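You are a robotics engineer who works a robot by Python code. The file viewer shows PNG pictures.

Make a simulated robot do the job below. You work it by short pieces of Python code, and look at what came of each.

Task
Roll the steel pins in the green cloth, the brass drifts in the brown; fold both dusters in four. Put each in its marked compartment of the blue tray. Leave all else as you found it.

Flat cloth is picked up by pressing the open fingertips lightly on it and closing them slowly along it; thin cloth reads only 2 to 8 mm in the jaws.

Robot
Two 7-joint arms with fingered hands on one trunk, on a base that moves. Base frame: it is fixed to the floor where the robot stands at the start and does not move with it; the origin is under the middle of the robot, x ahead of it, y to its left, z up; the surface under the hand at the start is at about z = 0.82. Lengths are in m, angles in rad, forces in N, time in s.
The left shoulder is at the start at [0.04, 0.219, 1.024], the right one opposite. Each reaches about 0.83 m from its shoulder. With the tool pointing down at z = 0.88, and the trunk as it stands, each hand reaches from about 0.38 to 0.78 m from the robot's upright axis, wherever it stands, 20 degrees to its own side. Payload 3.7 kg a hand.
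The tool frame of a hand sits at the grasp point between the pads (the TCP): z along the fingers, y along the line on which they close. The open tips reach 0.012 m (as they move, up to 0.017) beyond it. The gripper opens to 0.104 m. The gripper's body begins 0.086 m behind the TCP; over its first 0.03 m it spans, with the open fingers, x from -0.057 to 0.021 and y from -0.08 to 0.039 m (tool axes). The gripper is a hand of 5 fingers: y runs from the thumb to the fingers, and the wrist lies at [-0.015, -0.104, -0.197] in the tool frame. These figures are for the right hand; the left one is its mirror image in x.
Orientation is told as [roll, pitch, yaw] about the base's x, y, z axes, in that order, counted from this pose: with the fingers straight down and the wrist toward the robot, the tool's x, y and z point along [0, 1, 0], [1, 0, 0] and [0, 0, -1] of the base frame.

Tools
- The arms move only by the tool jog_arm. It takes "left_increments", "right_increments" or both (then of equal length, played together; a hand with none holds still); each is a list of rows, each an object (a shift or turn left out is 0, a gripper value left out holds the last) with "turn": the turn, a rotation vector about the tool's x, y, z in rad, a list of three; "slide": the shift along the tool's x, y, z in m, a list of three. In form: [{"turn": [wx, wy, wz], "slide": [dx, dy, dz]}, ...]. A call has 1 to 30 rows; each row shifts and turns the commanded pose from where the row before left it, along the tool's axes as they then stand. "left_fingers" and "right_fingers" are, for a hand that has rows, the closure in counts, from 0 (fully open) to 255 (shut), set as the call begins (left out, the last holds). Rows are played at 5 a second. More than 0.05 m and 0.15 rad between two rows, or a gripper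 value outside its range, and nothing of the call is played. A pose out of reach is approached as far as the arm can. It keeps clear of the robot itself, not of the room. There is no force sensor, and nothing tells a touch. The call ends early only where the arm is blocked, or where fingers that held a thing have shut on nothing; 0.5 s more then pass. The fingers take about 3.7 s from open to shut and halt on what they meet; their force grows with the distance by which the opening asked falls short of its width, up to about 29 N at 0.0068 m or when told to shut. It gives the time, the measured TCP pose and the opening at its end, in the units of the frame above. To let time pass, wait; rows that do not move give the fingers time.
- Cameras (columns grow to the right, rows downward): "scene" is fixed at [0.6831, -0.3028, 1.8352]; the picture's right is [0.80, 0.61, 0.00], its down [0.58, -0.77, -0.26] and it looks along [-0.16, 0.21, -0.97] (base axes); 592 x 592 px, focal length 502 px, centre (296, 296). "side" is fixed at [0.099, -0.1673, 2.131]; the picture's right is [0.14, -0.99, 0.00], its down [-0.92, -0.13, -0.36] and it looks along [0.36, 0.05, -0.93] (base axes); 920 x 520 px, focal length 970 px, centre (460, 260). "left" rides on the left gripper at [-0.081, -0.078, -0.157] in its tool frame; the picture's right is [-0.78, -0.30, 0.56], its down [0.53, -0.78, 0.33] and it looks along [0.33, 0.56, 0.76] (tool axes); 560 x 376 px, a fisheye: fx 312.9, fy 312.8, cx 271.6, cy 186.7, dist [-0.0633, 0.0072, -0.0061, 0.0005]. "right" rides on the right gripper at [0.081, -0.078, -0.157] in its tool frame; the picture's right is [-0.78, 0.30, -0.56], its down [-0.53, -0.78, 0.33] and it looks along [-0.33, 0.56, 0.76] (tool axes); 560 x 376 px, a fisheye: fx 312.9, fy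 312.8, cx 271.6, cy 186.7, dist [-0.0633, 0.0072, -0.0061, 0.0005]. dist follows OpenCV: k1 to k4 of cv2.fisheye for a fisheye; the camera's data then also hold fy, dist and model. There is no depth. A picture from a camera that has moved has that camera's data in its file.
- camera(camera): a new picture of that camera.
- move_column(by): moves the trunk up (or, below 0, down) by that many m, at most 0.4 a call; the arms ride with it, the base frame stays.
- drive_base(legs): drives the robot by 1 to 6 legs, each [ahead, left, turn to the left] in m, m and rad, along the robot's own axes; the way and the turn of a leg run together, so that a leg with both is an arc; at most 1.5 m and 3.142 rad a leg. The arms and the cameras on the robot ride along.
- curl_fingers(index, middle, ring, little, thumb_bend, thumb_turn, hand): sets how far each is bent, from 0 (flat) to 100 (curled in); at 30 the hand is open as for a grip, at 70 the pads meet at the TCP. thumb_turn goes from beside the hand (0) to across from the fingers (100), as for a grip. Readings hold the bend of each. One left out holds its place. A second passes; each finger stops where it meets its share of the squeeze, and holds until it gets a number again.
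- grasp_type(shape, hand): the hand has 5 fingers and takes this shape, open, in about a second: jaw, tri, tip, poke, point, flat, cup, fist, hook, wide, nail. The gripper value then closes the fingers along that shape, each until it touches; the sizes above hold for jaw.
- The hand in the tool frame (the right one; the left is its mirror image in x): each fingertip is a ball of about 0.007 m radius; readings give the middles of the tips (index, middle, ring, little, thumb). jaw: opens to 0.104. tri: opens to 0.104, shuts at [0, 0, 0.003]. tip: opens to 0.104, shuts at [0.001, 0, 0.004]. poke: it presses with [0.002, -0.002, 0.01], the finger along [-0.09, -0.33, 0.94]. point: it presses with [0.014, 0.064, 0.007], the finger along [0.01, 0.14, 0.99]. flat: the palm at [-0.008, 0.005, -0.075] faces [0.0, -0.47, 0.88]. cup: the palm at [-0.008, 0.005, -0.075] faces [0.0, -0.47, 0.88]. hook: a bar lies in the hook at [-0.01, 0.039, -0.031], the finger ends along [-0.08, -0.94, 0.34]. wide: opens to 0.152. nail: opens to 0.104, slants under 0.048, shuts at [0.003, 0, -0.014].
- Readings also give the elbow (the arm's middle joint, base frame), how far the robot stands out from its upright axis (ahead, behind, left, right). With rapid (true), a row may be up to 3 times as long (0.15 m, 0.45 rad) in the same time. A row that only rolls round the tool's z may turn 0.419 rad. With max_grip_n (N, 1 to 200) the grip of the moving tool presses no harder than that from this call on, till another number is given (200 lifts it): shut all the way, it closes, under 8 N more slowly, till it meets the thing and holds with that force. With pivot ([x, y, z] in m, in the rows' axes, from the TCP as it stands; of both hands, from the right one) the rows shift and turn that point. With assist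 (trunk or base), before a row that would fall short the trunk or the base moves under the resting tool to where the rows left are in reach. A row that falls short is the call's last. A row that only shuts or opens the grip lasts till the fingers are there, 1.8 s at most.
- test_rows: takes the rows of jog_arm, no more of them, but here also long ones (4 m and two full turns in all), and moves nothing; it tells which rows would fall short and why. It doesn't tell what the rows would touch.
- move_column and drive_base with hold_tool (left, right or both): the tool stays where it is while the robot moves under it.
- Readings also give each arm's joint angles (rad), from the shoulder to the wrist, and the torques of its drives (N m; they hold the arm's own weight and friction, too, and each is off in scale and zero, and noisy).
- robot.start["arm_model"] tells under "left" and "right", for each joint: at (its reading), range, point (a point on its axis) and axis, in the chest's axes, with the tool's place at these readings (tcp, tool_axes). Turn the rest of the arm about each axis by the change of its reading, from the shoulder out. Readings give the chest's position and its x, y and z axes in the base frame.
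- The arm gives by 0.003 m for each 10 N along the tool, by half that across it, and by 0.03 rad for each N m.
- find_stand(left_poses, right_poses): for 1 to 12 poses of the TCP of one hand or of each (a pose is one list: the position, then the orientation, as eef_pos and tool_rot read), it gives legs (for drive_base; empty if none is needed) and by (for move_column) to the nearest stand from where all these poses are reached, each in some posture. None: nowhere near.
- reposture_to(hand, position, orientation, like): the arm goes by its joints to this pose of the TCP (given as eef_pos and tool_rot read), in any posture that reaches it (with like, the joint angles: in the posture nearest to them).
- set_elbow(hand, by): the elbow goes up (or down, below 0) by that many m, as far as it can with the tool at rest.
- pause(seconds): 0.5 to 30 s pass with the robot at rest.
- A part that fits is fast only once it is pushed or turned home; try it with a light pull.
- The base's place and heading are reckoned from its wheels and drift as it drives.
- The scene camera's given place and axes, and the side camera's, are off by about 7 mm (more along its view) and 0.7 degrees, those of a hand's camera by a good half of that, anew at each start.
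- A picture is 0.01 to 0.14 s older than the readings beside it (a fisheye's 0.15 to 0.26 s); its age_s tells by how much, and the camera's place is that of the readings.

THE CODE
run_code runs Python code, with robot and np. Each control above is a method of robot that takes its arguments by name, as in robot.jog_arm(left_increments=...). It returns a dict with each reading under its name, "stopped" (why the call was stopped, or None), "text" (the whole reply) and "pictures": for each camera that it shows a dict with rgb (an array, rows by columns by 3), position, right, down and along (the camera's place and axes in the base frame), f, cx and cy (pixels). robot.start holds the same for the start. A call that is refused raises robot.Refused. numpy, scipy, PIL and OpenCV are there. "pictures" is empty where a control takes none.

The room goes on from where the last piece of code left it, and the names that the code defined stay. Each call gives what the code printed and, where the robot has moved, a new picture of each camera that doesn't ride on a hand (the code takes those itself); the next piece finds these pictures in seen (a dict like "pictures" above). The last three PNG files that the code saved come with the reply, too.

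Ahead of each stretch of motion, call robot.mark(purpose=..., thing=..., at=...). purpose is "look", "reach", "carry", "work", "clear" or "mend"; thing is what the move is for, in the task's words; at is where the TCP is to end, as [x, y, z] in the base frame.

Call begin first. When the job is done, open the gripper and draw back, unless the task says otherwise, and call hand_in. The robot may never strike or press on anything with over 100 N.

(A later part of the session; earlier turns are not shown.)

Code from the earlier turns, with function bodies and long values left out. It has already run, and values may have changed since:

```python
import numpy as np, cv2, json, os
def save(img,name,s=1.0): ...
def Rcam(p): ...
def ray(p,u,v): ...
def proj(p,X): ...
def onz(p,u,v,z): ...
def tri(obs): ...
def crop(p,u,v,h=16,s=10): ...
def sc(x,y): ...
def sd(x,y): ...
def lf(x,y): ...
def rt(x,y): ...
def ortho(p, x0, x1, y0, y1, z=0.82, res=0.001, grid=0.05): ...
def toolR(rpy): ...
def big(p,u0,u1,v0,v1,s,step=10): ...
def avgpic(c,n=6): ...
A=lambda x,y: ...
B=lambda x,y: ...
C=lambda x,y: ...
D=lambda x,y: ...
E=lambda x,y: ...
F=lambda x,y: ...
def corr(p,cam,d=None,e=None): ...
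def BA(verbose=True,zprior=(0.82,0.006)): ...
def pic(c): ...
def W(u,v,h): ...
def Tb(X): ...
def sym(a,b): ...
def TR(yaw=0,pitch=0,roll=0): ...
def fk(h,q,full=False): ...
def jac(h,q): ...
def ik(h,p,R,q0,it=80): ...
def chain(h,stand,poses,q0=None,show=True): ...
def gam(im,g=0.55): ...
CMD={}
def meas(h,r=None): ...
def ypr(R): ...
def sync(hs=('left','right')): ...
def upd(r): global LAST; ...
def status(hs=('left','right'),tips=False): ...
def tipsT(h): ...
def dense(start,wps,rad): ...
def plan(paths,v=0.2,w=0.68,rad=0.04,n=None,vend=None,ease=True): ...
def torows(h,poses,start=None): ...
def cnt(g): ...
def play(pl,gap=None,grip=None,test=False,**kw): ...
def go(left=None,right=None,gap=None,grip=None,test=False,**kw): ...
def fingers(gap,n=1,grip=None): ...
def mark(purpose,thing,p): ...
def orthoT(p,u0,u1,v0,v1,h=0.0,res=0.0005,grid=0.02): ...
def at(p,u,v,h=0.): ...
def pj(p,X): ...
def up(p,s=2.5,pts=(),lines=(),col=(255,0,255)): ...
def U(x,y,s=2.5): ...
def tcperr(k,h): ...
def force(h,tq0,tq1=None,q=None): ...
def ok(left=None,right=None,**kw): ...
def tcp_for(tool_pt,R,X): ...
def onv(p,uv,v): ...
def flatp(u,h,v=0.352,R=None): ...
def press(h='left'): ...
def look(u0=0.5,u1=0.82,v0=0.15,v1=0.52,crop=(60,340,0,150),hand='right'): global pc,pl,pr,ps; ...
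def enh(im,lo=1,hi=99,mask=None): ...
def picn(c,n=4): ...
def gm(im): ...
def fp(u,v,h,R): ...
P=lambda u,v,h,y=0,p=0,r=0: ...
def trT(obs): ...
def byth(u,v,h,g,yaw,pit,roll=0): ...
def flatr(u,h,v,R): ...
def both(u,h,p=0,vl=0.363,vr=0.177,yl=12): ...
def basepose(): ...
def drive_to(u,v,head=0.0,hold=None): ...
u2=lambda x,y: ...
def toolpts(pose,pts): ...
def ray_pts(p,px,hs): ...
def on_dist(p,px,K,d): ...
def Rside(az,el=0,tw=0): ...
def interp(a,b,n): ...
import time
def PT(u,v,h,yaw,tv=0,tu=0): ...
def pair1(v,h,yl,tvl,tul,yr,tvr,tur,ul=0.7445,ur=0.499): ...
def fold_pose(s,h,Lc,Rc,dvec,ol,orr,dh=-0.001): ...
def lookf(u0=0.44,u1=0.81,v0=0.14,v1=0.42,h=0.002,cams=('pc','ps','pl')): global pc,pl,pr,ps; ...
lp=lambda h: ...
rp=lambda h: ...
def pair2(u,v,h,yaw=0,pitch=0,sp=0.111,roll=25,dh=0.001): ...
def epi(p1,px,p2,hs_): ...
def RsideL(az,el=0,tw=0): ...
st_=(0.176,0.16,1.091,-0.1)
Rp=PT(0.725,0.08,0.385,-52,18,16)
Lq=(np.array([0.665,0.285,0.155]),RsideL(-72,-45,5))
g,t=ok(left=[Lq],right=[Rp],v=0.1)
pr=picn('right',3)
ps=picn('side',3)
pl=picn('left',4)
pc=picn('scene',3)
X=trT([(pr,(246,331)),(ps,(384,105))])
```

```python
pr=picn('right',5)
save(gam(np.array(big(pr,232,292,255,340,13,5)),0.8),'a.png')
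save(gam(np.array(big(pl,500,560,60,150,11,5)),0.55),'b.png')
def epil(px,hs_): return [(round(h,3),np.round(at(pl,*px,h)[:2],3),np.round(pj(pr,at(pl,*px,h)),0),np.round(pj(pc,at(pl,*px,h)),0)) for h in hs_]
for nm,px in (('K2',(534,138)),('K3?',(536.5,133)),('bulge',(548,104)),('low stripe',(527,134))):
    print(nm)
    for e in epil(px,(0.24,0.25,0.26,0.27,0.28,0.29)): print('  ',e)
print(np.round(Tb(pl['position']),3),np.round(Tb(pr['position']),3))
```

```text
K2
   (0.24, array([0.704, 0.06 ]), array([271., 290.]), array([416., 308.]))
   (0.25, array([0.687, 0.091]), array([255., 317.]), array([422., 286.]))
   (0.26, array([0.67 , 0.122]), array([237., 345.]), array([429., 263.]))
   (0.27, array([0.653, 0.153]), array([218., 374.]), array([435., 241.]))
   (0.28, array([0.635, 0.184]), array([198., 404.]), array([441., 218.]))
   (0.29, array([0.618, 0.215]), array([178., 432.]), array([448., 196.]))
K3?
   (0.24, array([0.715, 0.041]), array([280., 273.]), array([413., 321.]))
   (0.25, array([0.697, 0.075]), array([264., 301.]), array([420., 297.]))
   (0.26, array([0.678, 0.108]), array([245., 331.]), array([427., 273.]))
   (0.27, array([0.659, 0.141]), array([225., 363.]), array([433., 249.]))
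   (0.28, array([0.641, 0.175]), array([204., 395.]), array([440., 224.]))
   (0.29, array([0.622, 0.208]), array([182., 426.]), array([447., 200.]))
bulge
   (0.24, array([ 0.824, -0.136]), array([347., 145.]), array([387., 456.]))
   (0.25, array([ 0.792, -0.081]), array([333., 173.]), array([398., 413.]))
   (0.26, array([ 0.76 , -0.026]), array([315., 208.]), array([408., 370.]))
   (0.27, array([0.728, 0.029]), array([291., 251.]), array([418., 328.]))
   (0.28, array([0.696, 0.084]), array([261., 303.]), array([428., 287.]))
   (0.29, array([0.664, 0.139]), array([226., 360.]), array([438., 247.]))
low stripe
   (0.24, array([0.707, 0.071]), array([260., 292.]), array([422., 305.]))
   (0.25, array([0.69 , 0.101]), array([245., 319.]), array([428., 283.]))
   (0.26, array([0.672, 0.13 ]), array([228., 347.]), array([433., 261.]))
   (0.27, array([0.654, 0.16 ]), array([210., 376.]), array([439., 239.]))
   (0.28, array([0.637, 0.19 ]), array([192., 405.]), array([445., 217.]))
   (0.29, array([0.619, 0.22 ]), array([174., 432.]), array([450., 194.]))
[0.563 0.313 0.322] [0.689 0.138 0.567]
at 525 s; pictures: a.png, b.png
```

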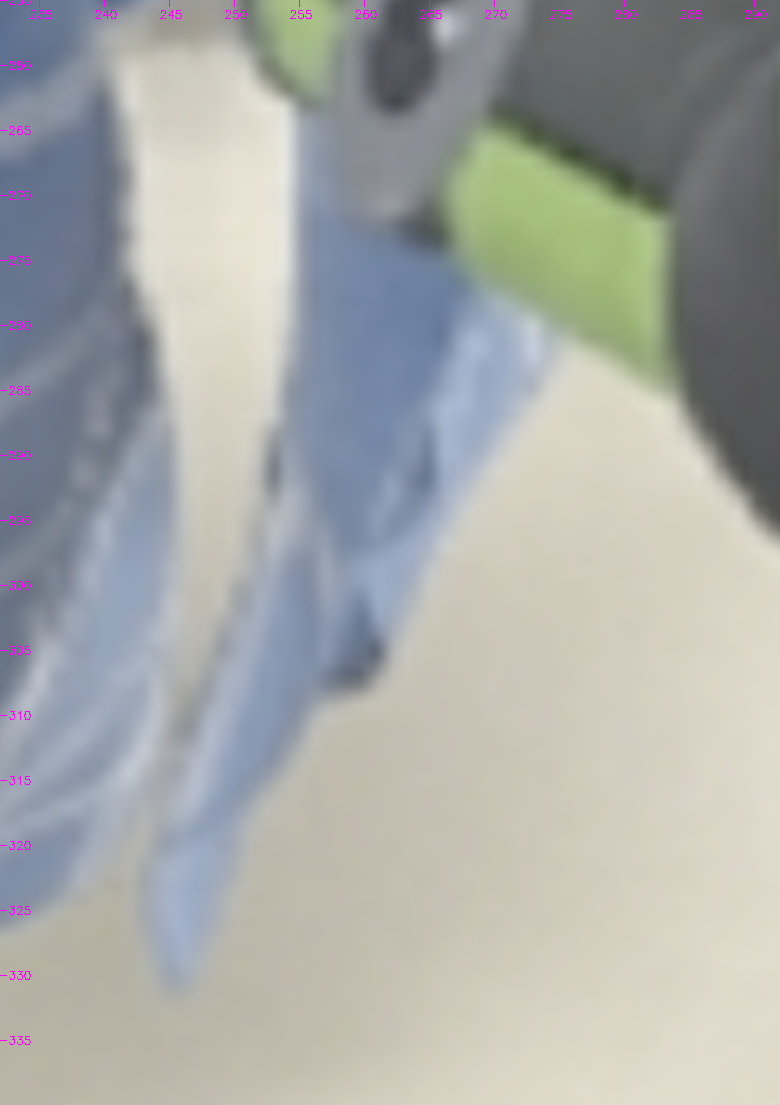

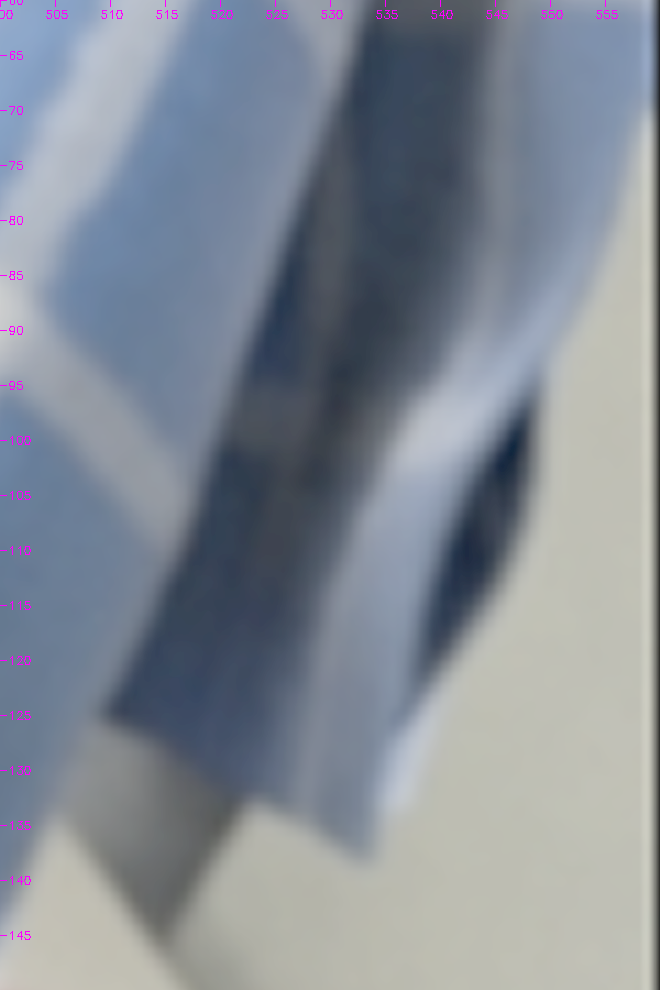

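```python
TT=[]
for a,b in (((531.5,11),(244,235)),((518,48),(224,264)),((498.5,88),(216,287)),((475,130),(209,303)),((450,171),(204,317.5)),((424,209),(200.5,328)),((403,235),(196,342))):
    X=trT([(pl,a),(pr,b)]); TT.append(X); print(X,np.round(pj(pl,X)-a,1),np.round(pj(pr,X)-b,1))
for a,b in (((531.5,11),(224,264)),((518,48),(216,287)),((498.5,88),(209,303)),((475,130),(204,317.5)),((450,171),(200.5,328)),((424,209),(198,336.5))):
    X=trT([(pl,a),(pr,b)]); print('alt',X,np.round(pj(pl,X)-a,1),np.round(pj(pr,X)-b,1))
for q in ((246,331),(245,320),(250,300),(254,288),(256,270)): print(q,np.round(at(pr,*q,0.253),4))
for q in ((226,304),(236,299),(240,280)): print('drape',q,np.round(at(pr,*q,0.25),4),np.round(at(pr,*q,0.27),4))
```

```text
[0.7489 0.0834 0.342 ] [3.1 2.4] [-4.  -1.7]
[0.7403 0.0995 0.3014] [-0.2 -0.2] [0.3 0.1]
[0.7307 0.1121 0.2611] [0.1 0. ] [-0.1  0. ]
[0.7227 0.1238 0.2204] [-0.6 -0.5] [0.5 0.3]
[0.7124 0.1362 0.1817] [-0.9 -0.8] [0.8 0.4]
[0.7034 0.1471 0.1422] [-1.3 -1.3] [1.1 0.6]
[0.6893 0.1638 0.122 ] [-0.6 -0.6] [0.5 0.3]
alt [0.7337 0.1058 0.3402] [0.9 0.7] [-1.  -0.5]
alt [0.7255 0.116  0.3029] [0.7 0.6] [-0.7 -0.2]
alt [0.719  0.1261 0.2653] [0.2 0.1] [-0.2 -0.1]
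alt [0.7105 0.1371 0.2277] [0.2 0.2] [-0.1  0. ]
alt [0.7027 0.1467 0.1903] [-0.3 -0.3] [0.3 0.2]
alt [0.6949 0.156  0.1523] [-0.6 -0.7] [0.5 0.3]
(246, 331) [0.6779 0.1067 0.253 ]
(245, 320) [0.6884 0.1019 0.253 ]
(250, 300) [0.7044 0.0872 0.253 ]
(254, 288) [0.7136 0.0774 0.253 ]
(256, 270) [0.7294 0.0661 0.253 ]
drape (226, 304) [0.7119 0.1104 0.25  ] [0.7105 0.1122 0.27  ]
drape (236, 299) [0.712  0.0988 0.25  ] [0.7106 0.1013 0.27  ]
drape (240, 280) [0.7279 0.0855 0.25  ] [0.7254 0.0888 0.27  ]
at 525 s; pictures: none, as the robot has not moved
```

```python
status(['left','right'],tips=True)
print(basepose())
pl=pic('left'); pr=pic('right'); pc=pic('scene'); ps=pic('side')
import inspect
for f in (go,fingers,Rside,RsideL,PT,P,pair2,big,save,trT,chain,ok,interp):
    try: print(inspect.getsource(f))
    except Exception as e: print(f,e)
from PIL import Image
Image.fromarray(pl['rgb']).resize((1120,752)).save('l.png')
Image.fromarray(pr['rgb']).resize((1120,752)).save('r.png')
Image.fromarray(pc['rgb']).resize((1184,1184)).save('c.png')
```

```text
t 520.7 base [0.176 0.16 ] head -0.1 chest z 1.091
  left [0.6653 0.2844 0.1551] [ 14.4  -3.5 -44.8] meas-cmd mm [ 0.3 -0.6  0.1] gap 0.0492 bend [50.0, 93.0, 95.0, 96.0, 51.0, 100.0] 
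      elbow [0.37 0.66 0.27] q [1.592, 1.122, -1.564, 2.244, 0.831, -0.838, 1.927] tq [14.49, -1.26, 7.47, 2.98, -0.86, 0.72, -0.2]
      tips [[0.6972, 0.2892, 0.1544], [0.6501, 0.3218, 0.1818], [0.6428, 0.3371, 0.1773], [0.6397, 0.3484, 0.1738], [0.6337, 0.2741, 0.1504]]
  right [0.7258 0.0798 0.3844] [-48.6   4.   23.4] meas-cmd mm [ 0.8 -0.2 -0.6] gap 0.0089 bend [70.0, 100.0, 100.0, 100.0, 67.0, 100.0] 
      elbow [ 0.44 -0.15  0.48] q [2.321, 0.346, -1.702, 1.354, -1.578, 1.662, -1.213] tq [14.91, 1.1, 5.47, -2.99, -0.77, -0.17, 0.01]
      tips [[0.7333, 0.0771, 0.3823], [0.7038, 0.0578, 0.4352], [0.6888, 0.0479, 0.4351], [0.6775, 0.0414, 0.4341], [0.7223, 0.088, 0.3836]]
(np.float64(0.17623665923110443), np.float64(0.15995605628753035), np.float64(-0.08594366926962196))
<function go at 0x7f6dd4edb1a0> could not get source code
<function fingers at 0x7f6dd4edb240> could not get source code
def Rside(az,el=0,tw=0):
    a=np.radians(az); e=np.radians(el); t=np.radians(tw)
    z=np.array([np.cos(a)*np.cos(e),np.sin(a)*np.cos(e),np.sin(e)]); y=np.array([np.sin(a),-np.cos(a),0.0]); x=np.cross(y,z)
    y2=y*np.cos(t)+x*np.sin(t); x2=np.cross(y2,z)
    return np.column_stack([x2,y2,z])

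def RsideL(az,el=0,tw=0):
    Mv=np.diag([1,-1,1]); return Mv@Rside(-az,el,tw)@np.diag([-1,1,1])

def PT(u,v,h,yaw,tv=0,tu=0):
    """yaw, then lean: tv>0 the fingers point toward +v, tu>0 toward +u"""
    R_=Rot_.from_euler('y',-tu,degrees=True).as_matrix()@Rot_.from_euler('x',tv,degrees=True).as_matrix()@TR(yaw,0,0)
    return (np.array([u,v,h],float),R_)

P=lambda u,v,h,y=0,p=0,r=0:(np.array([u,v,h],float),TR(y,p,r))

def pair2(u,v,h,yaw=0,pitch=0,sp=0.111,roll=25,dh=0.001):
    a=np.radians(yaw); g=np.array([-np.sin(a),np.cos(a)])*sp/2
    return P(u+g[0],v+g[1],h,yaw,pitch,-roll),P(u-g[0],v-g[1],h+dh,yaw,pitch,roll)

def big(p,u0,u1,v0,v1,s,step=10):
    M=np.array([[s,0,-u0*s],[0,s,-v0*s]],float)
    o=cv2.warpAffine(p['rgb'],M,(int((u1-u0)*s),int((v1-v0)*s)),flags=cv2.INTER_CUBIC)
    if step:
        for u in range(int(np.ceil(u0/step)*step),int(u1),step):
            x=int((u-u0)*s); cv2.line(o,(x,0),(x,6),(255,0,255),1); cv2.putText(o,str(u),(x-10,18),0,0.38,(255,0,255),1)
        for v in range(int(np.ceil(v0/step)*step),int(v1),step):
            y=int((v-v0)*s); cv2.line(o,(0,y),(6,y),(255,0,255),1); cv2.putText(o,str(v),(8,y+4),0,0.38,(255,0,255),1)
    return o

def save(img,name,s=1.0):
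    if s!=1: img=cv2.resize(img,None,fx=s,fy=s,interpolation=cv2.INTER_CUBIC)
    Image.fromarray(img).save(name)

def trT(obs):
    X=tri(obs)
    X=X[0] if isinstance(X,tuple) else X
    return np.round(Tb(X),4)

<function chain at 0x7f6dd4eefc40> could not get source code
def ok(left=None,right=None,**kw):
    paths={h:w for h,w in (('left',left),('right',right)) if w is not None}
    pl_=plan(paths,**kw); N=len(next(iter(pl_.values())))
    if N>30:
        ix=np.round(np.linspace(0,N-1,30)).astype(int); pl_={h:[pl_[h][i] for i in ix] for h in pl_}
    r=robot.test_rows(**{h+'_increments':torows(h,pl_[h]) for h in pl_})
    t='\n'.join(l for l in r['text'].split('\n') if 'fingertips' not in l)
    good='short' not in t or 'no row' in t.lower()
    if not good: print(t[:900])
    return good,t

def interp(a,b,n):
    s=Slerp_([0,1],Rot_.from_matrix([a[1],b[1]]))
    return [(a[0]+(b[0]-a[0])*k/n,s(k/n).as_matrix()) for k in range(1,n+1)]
at 525 s; pictures: l.png, r.png, c.png
```

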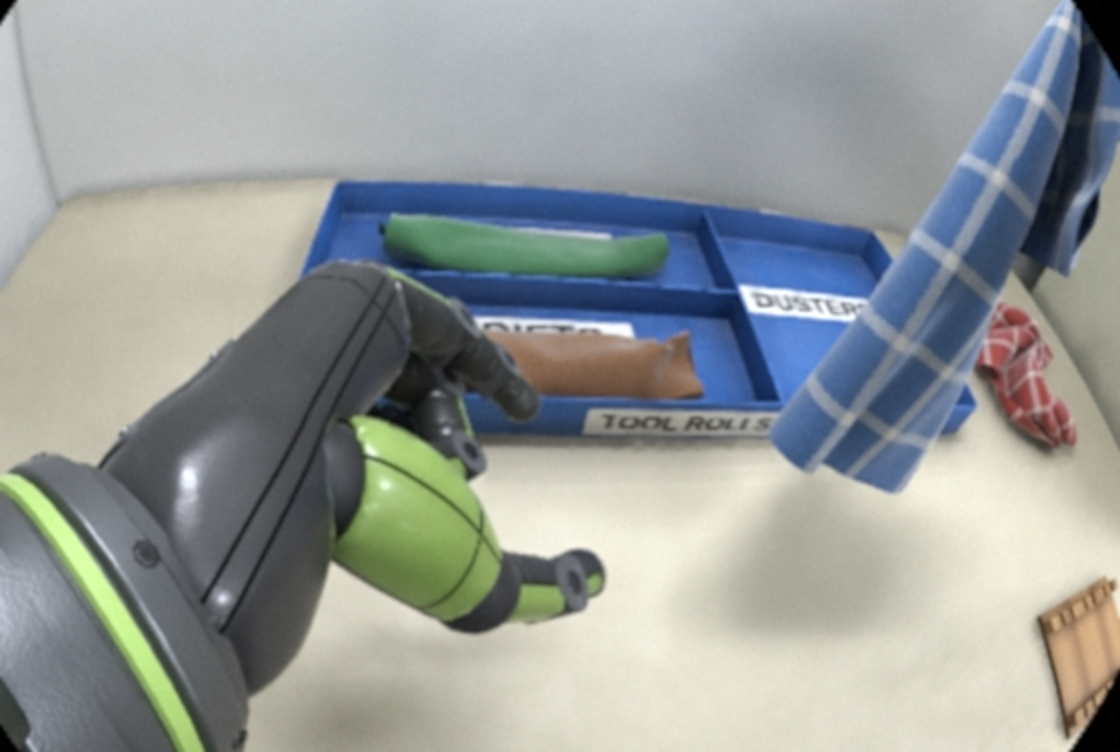

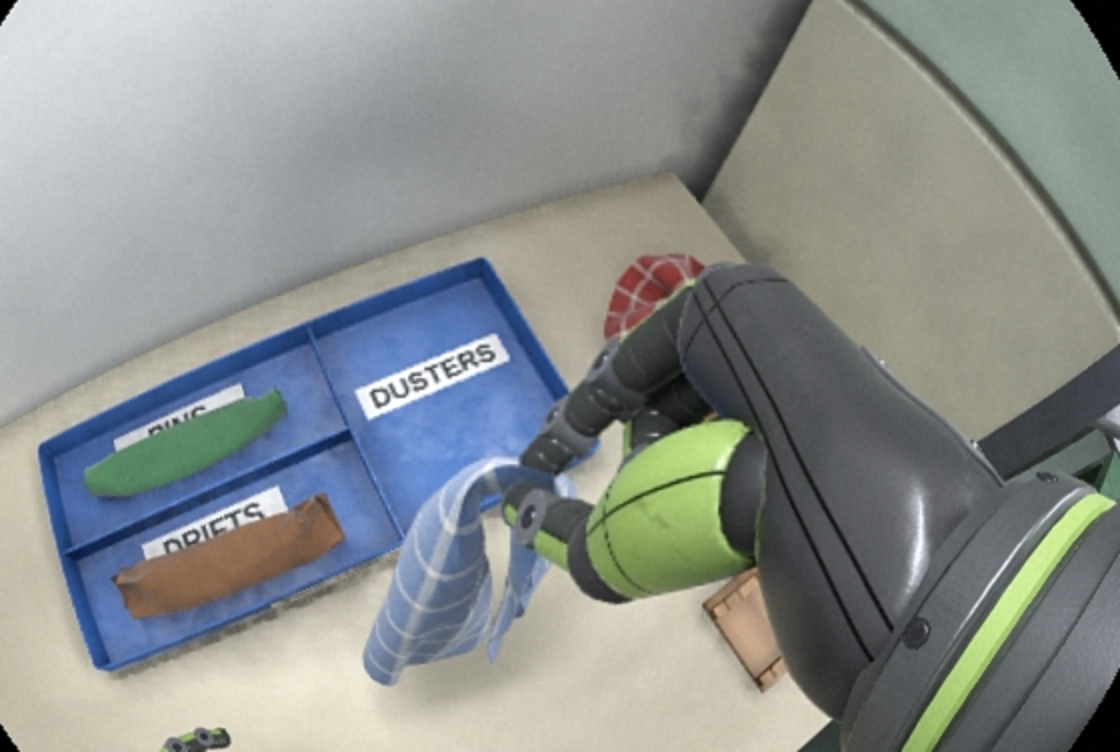

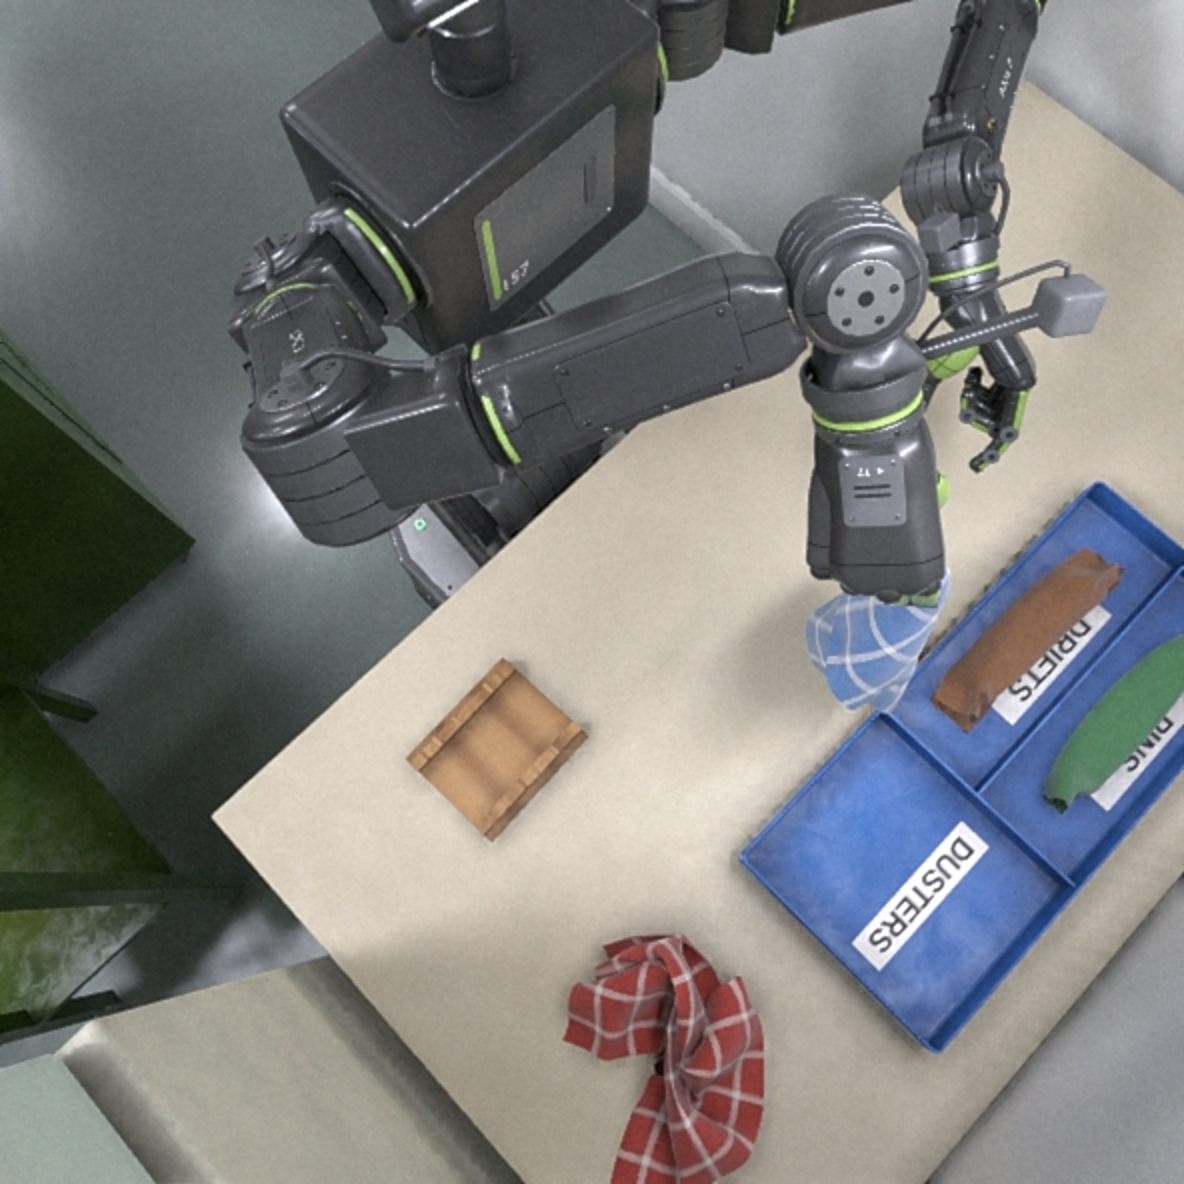

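```python
a=big(pl,370,560,0,260,4.0,20); save(gam(a) if False else a,'a.png')
b=big(pr,160,320,210,360,6,20); save(b,'b.png')
print(pj(ps,np.array([0.7,0.1,0.26])))
x,y=pj(ps,np.array([0.7,0.1,0.26]))
c=big(ps,x-100,x+100,y-90,y+90,5,20); save(c,'c.png')
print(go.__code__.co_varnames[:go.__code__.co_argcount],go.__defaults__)
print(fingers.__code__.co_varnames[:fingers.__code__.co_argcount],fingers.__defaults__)
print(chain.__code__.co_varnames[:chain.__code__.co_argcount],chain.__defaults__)
```

```text
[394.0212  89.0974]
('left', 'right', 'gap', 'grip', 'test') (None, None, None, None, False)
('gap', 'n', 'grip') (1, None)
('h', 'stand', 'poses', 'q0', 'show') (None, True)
at 525 s; pictures: a.png, b.png, c.png
```

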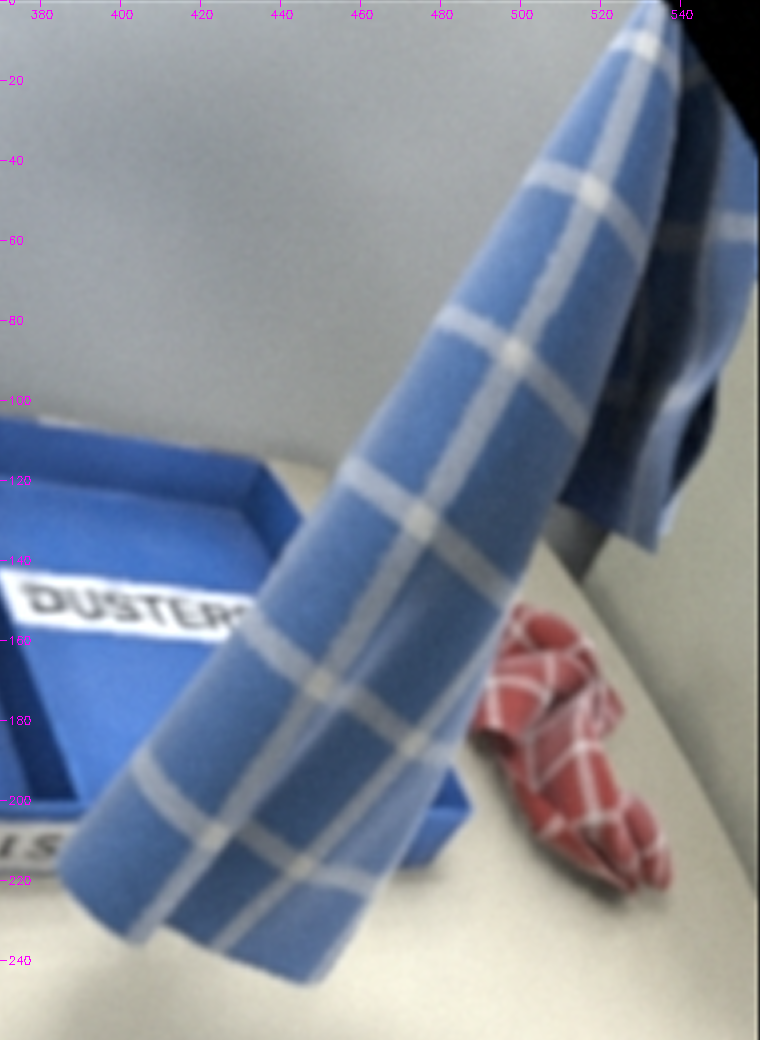

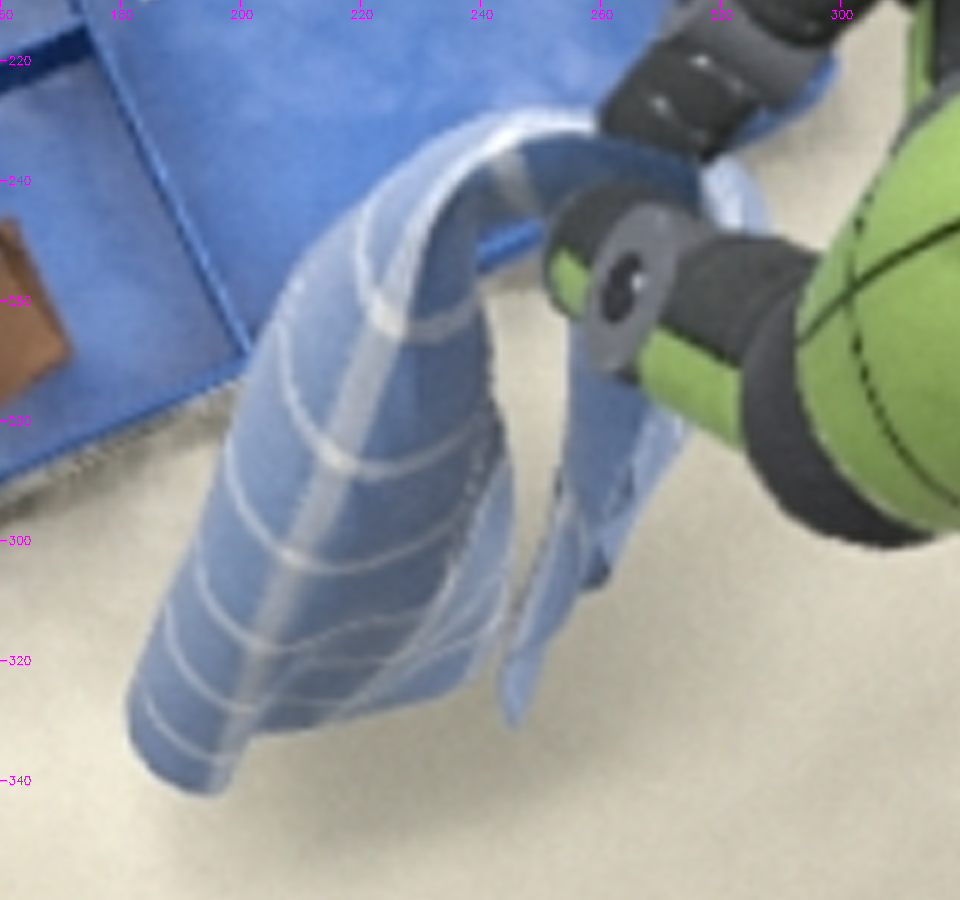

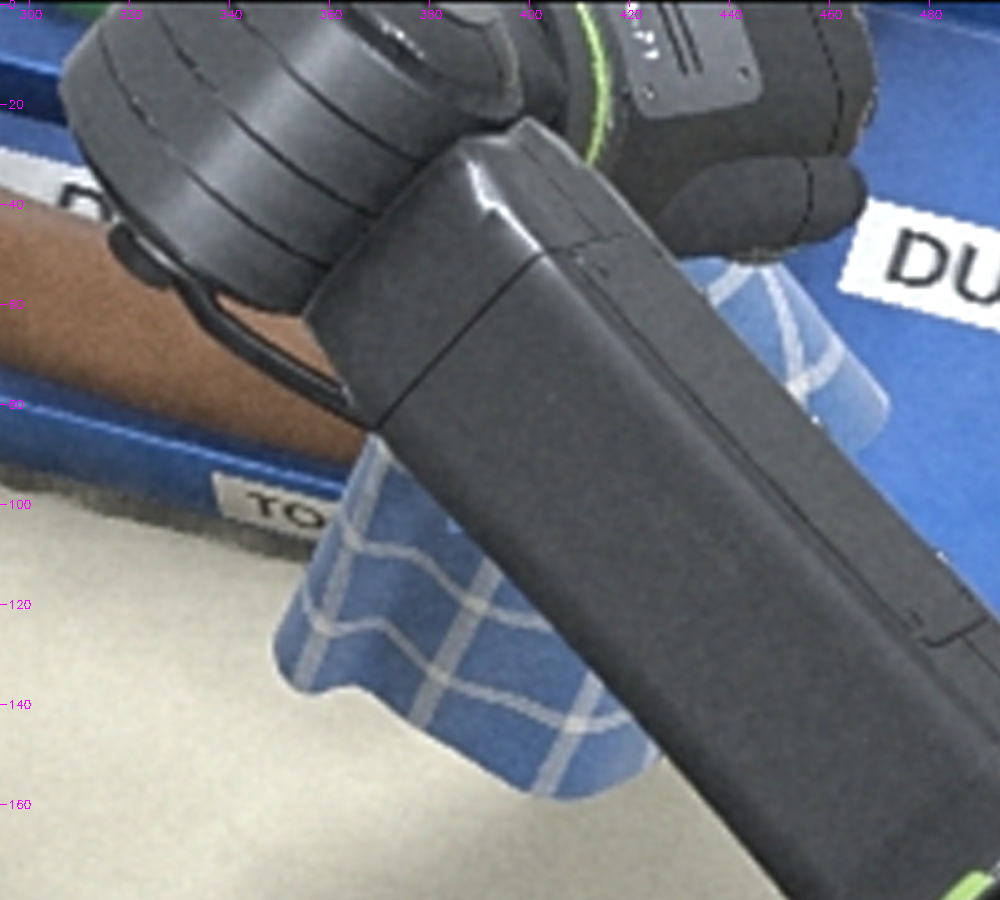

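```python
RL=RsideL(-38,-25,0); cen=np.array([0.69,0.098,0.262])
pre=(cen-0.045*RL[:,2]+np.array([0,0,-0.012]),RL); fin=(cen,RL)
print(pre[0])
print('R cam,wrist',toolpts(CMD['right'],[[0.081,-0.078,-0.157],[-0.015,-0.104,-0.197]]))
print('L cam,wrist',toolpts(fin,[[-0.081,-0.078,-0.157],[0.015,-0.104,-0.197]]))
mid=(np.array([0.635,0.20,0.225]),RsideL(-50,-33,2))
g,t=ok(left=[mid,pre,fin],v=0.1); print(g,t[:600])
```

```text
[0.6579 0.1231 0.269 ]
R cam,wrist [[0.6896 0.1374 0.566 ]
 [0.5943 0.0883 0.5658]]
L cam,wrist [[0.5568 0.1031 0.4018]
 [0.4803 0.1299 0.3317]]
True every row is in reach
at 525 s; pictures: scene, side
```

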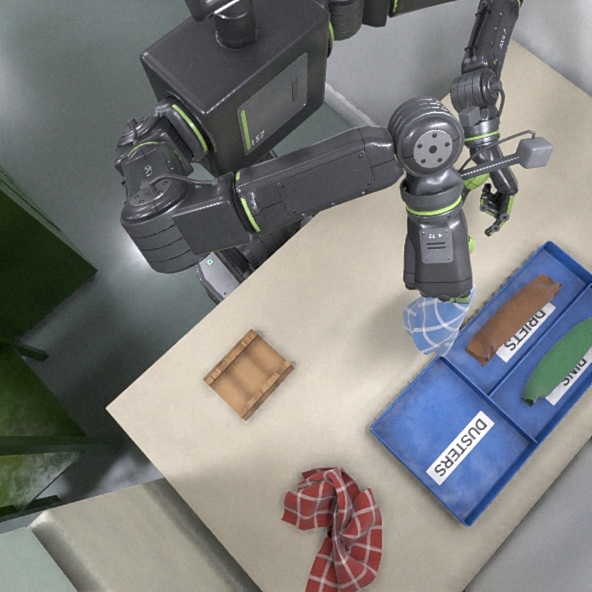

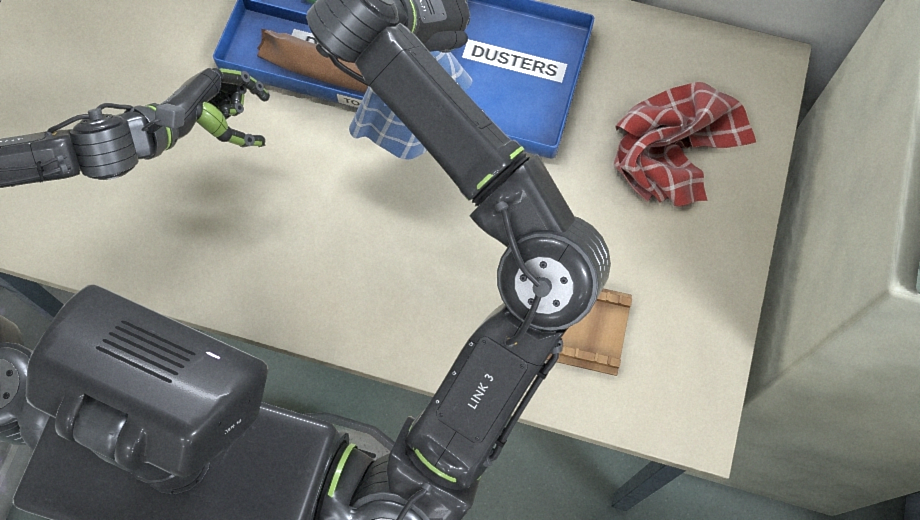

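```python
mark('reach','blue duster (its two corners)',cen)
pre=(np.array([0.650,0.129,0.268]),RL)
go(left=[mid,pre],gap={'left':0.026},v=0.12)
robot.pause(seconds=0.5); sync()
status(['left'],tips=True)
pl=pic('left'); pr=pic('right'); pc=pic('scene'); ps=pic('side')
save(big(pl,170,400,60,330,3.6,20),'a.png'); save(big(pr,160,320,210,376,6,20),'b.png')
x,y=pj(pc,np.array([0.69,0.1,0.26])); save(big(pc,x-70,x+70,y-70,y+70,6,20),'c.png')
```

```text
t 528.6 base [0.176 0.16 ] head -0.1 chest z 1.091
  left [0.6507 0.129  0.268 ] [ 51.9  -0.3 -65.1] meas-cmd mm [0. 0. 0.] gap 0.0259 bend [60.0, 93.0, 95.0, 96.0, 60.0, 100.0] 
      elbow [0.53 0.44 0.32] q [1.703, 0.258, -1.436, 2.185, 0.543, -1.969, 2.943] tq [17.65, 0.11, 6.71, 2.34, -1.02, 0.2, -0.04]
      tips [[0.6657, 0.1423, 0.2673], [0.6115, 0.1549, 0.2794], [0.5991, 0.1607, 0.2685], [0.5899, 0.1676, 0.26], [0.6395, 0.1115, 0.266]]
at 529 s; pictures: scene, side, a.png, b.png, c.png
```

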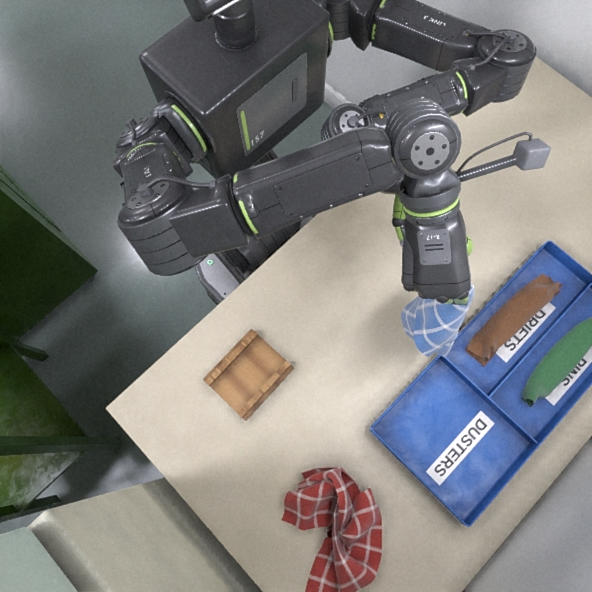

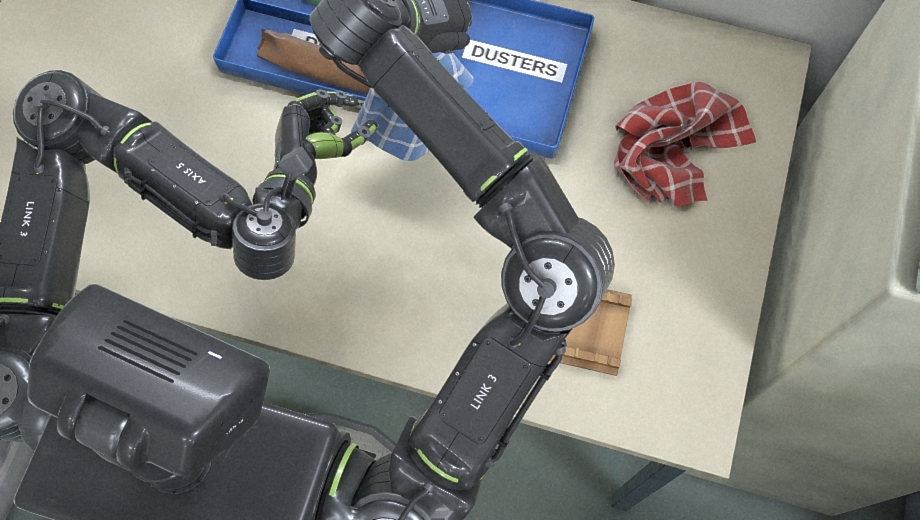

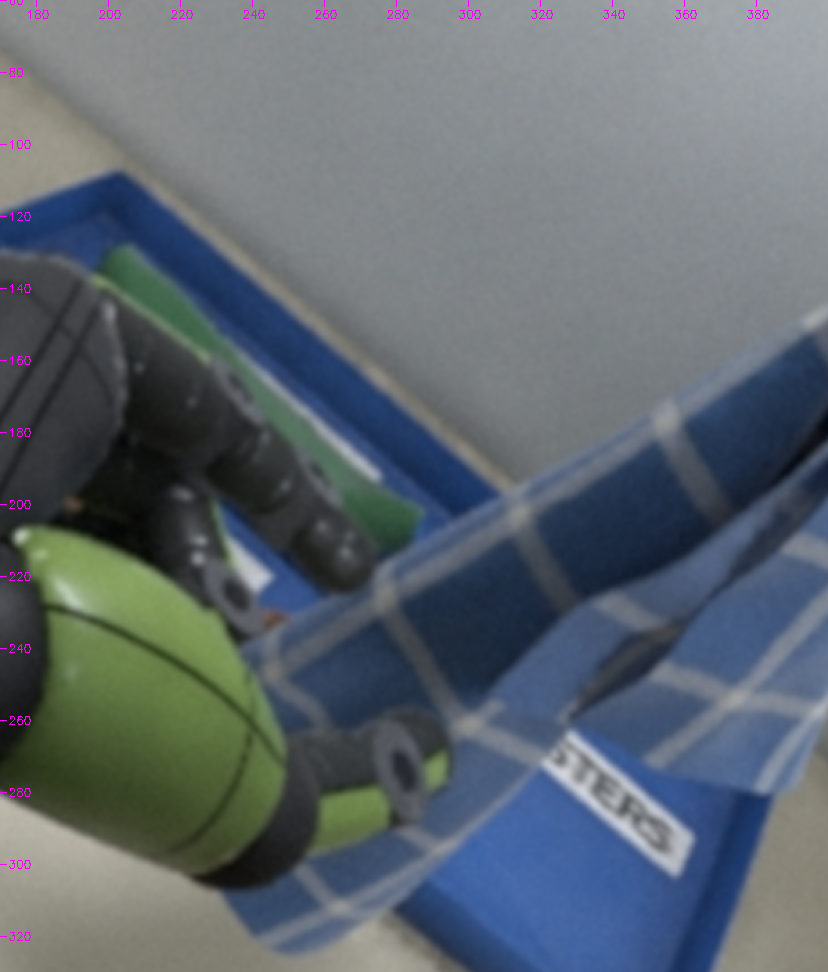

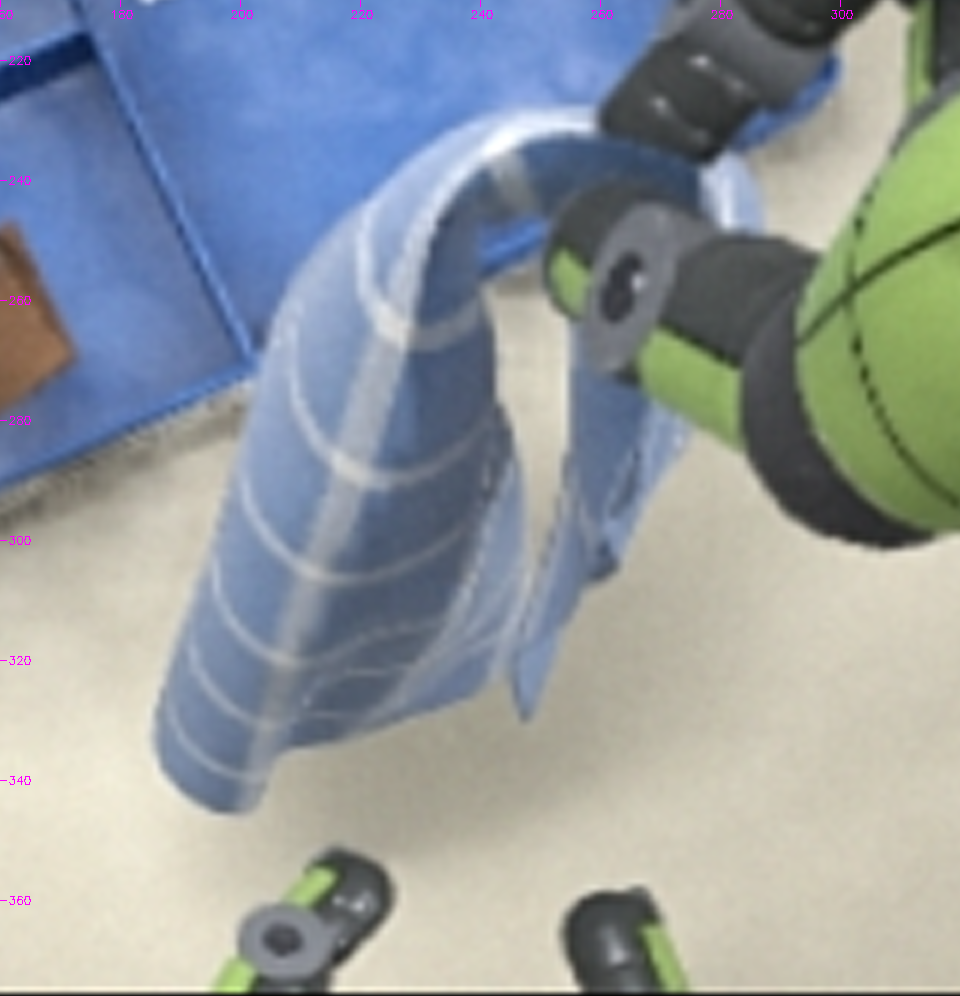

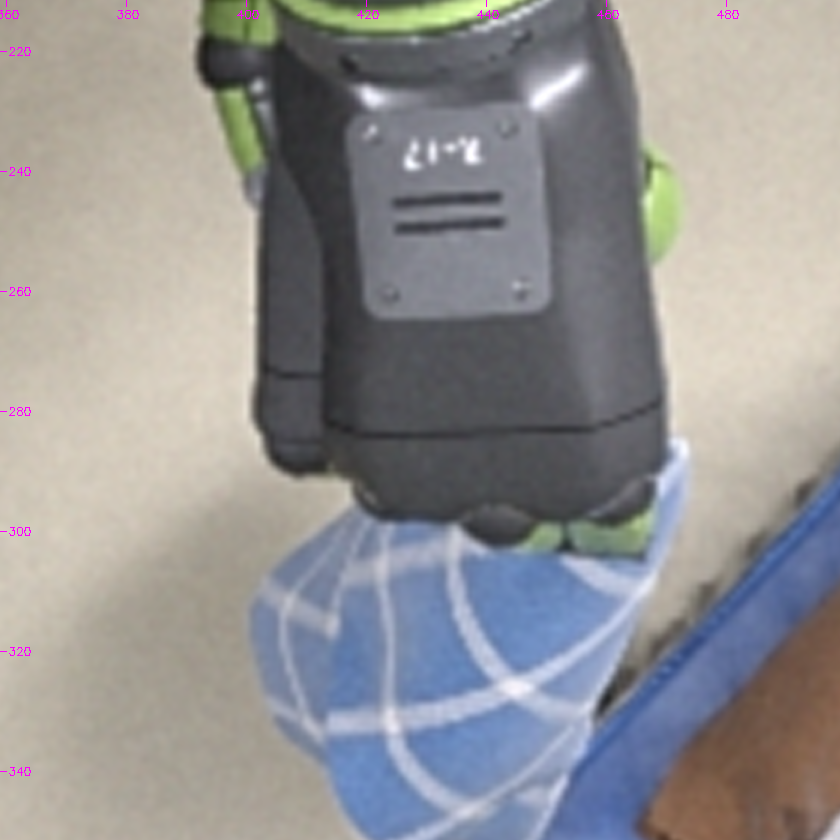

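```python
pl=picn('left',6); pr=picn('right',6)
save(gam(big(pl,270,470,130,310,5.2,10)),'a.png'); save(gam(big(pr,225,295,260,345,11,10)),'b.png')
save(pl['rgb'],'c.png',2)
print(pj(pl,np.array([0.678,0.107,0.254])),pj(pr,np.array([0.678,0.107,0.254])))
for tp in tipsT('left')[[0,4]]: print(tp,pj(pl,tp),pj(pr,tp))
```

```text
[304.5585 248.4914] [245.1588 332.1222]
[0.6657 0.1423 0.2673] [268.1246 214.3295] [220.173  358.9483]
[0.6395 0.1115 0.266 ] [284.2824 269.6015] [262.367  366.9627]
at 529 s; pictures: a.png, b.png, c.png
```

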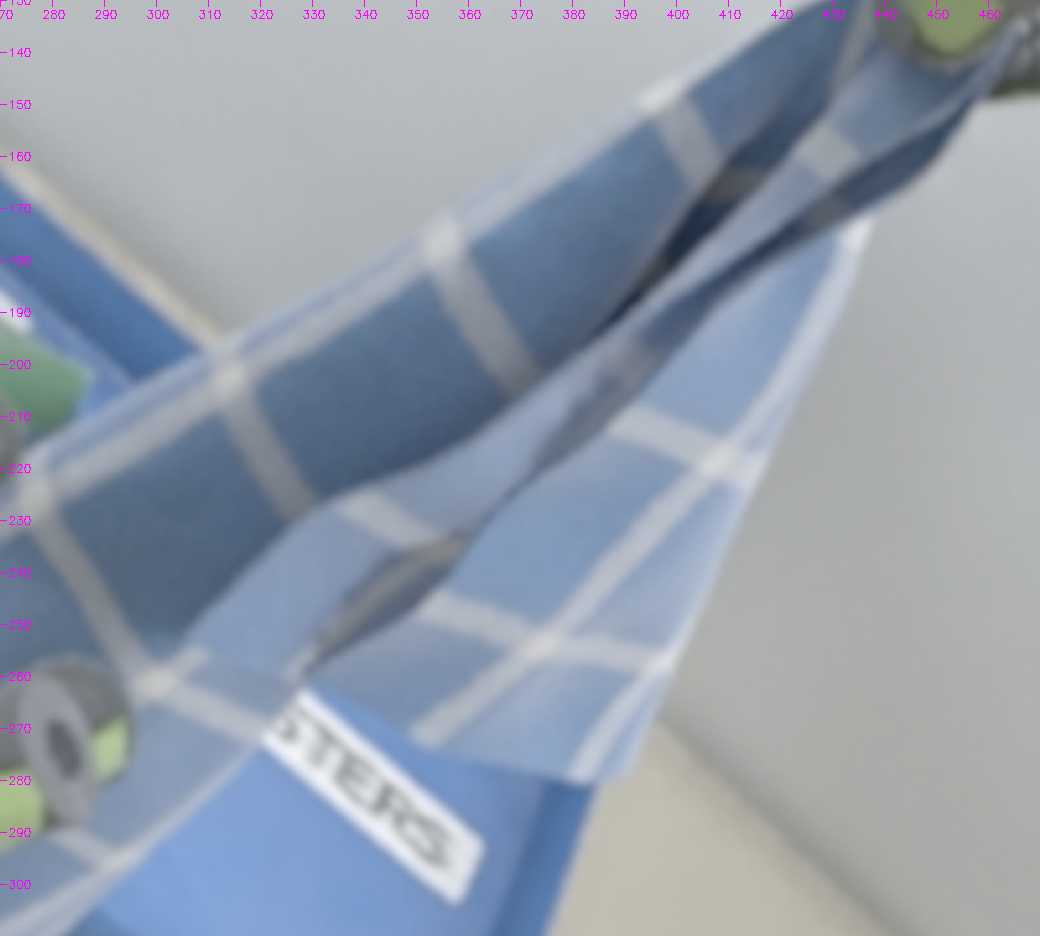

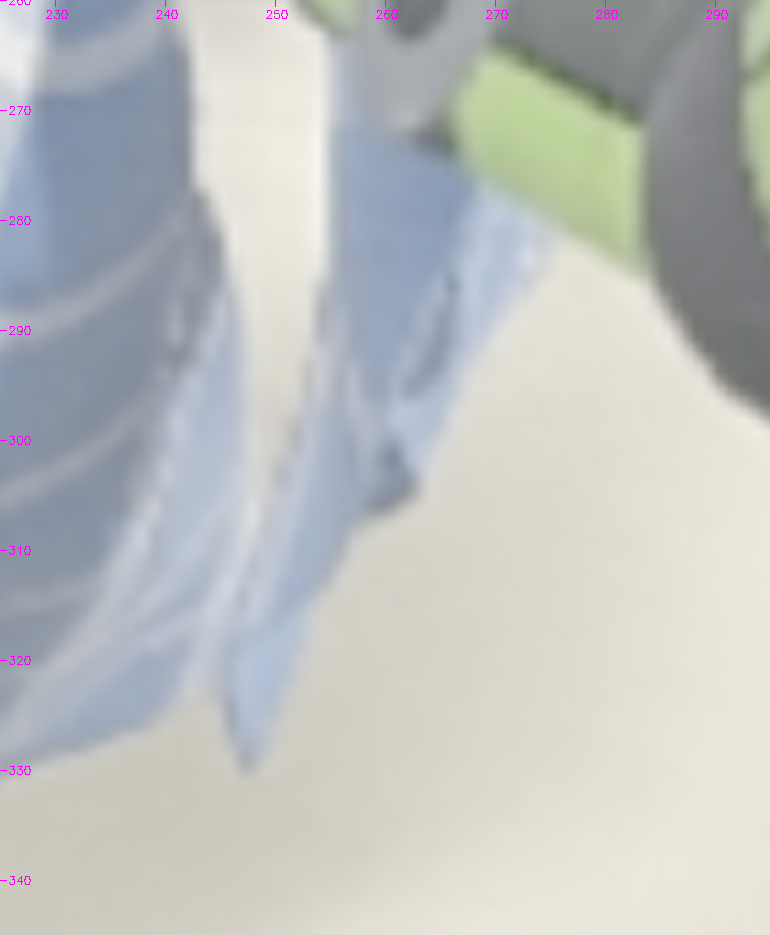

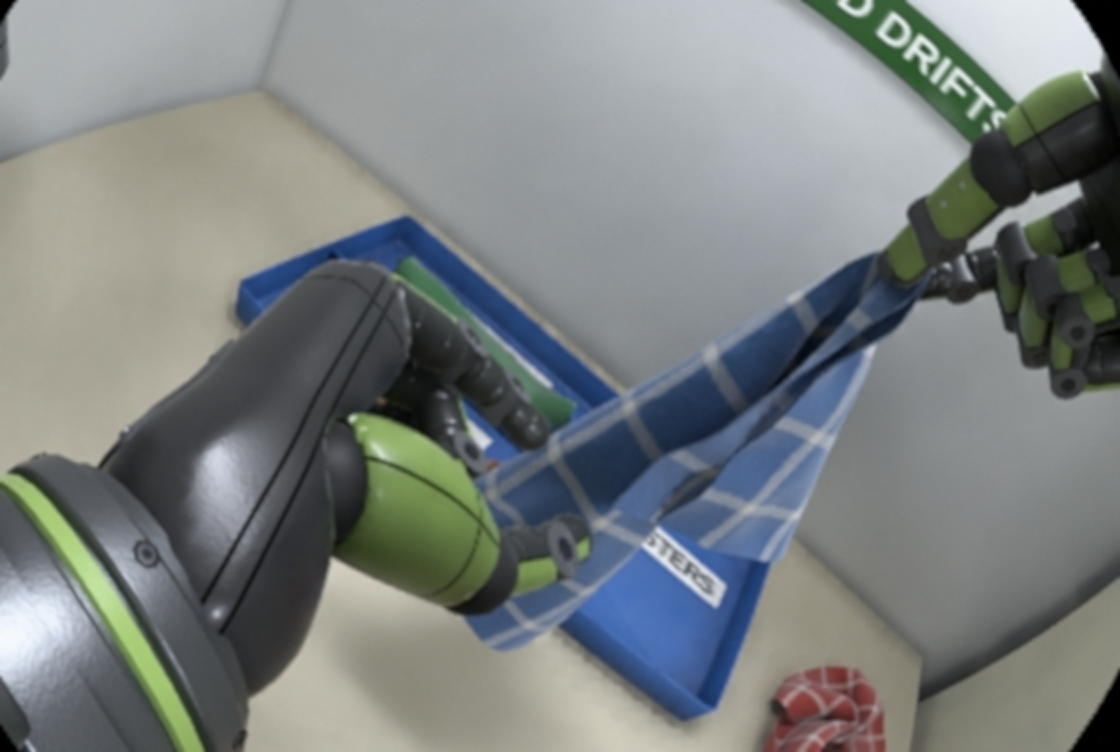

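```python
def rayT(p,px):
    a=np.array(at(p,px[0],px[1],0.0)); o=Tb(np.array(p['position'])); 
    if len(a)==2: a=np.r_[a,0.0]
    d=a-o; return o,d/np.linalg.norm(d)
def chk(o1,o2):
    X=trT([o1,o2]); print(X,'res',np.round(np.array(pj(o1[0],X))-o1[1],1),np.round(np.array(pj(o2[0],X))-o2[1],1)); return X
K2=chk((pl,(305,252)),(pr,(247.5,330)))
for q in ((258.5,307),(263,305),(260,300)): chk((pl,(326,260)),(pr,q))
# epipolar lines in right view of some left points
img=gam(big(pr,225,295,260,345,11,10)).copy()
cols=[(255,0,0),(0,255,0),(255,255,0),(0,255,255),(255,0,255)]
for k,px in enumerate([(305,252),(326,260),(335,225),(353,245),(351,273)]):
    o=Tb(np.array(pl['position'])); X1=trT([(pl,px),(pr,(255,305))]); d=X1-o; d/=np.linalg.norm(d)
    Xa=np.array(at(pl,px[0],px[1],0.2)); 
    if len(Xa)==2: Xa=np.r_[Xa,0.2]
    d=Xa-o; d/=np.linalg.norm(d)
    for s in np.arange(0.15,0.32,0.005):
        X=o+s*d; x,y=pj(pr,X); cv2.circle(img,(int((x-225)*11),int((y-260)*11)),3,cols[k],-1)
    print(px,[np.round(o+s*d,3) for s in (0.2,0.22,0.24)])
save(img,'b.png')
```

```text
[0.6788 0.1041 0.2509] res [0.7 0.5] [-0.5  0.2]
[0.695  0.0831 0.2438] res [2.5 1.9] [-2.2  0.9]
[0.6948 0.0806 0.2443] res [5.1 3.7] [-4.4  1.9]
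[0.7012 0.0793 0.2384] res [4.6 3.3] [-4.1  1.8]
(305, 252) [array([0.657, 0.108, 0.272]), array([0.671, 0.106, 0.258]), array([0.686, 0.104, 0.244])]
(326, 260) [array([0.659, 0.095, 0.277]), array([0.673, 0.091, 0.263]), array([0.688, 0.087, 0.25 ])]
(335, 225) [array([0.673, 0.105, 0.291]), array([0.689, 0.103, 0.28 ]), array([0.705, 0.1  , 0.268])]
(353, 245) [array([0.67 , 0.088, 0.292]), array([0.685, 0.084, 0.28 ]), array([0.701, 0.08 , 0.268])]
(351, 273) [array([0.659, 0.077, 0.283]), array([0.673, 0.072, 0.27 ]), array([0.688, 0.067, 0.257])]
at 529 s; pictures: b.png
```

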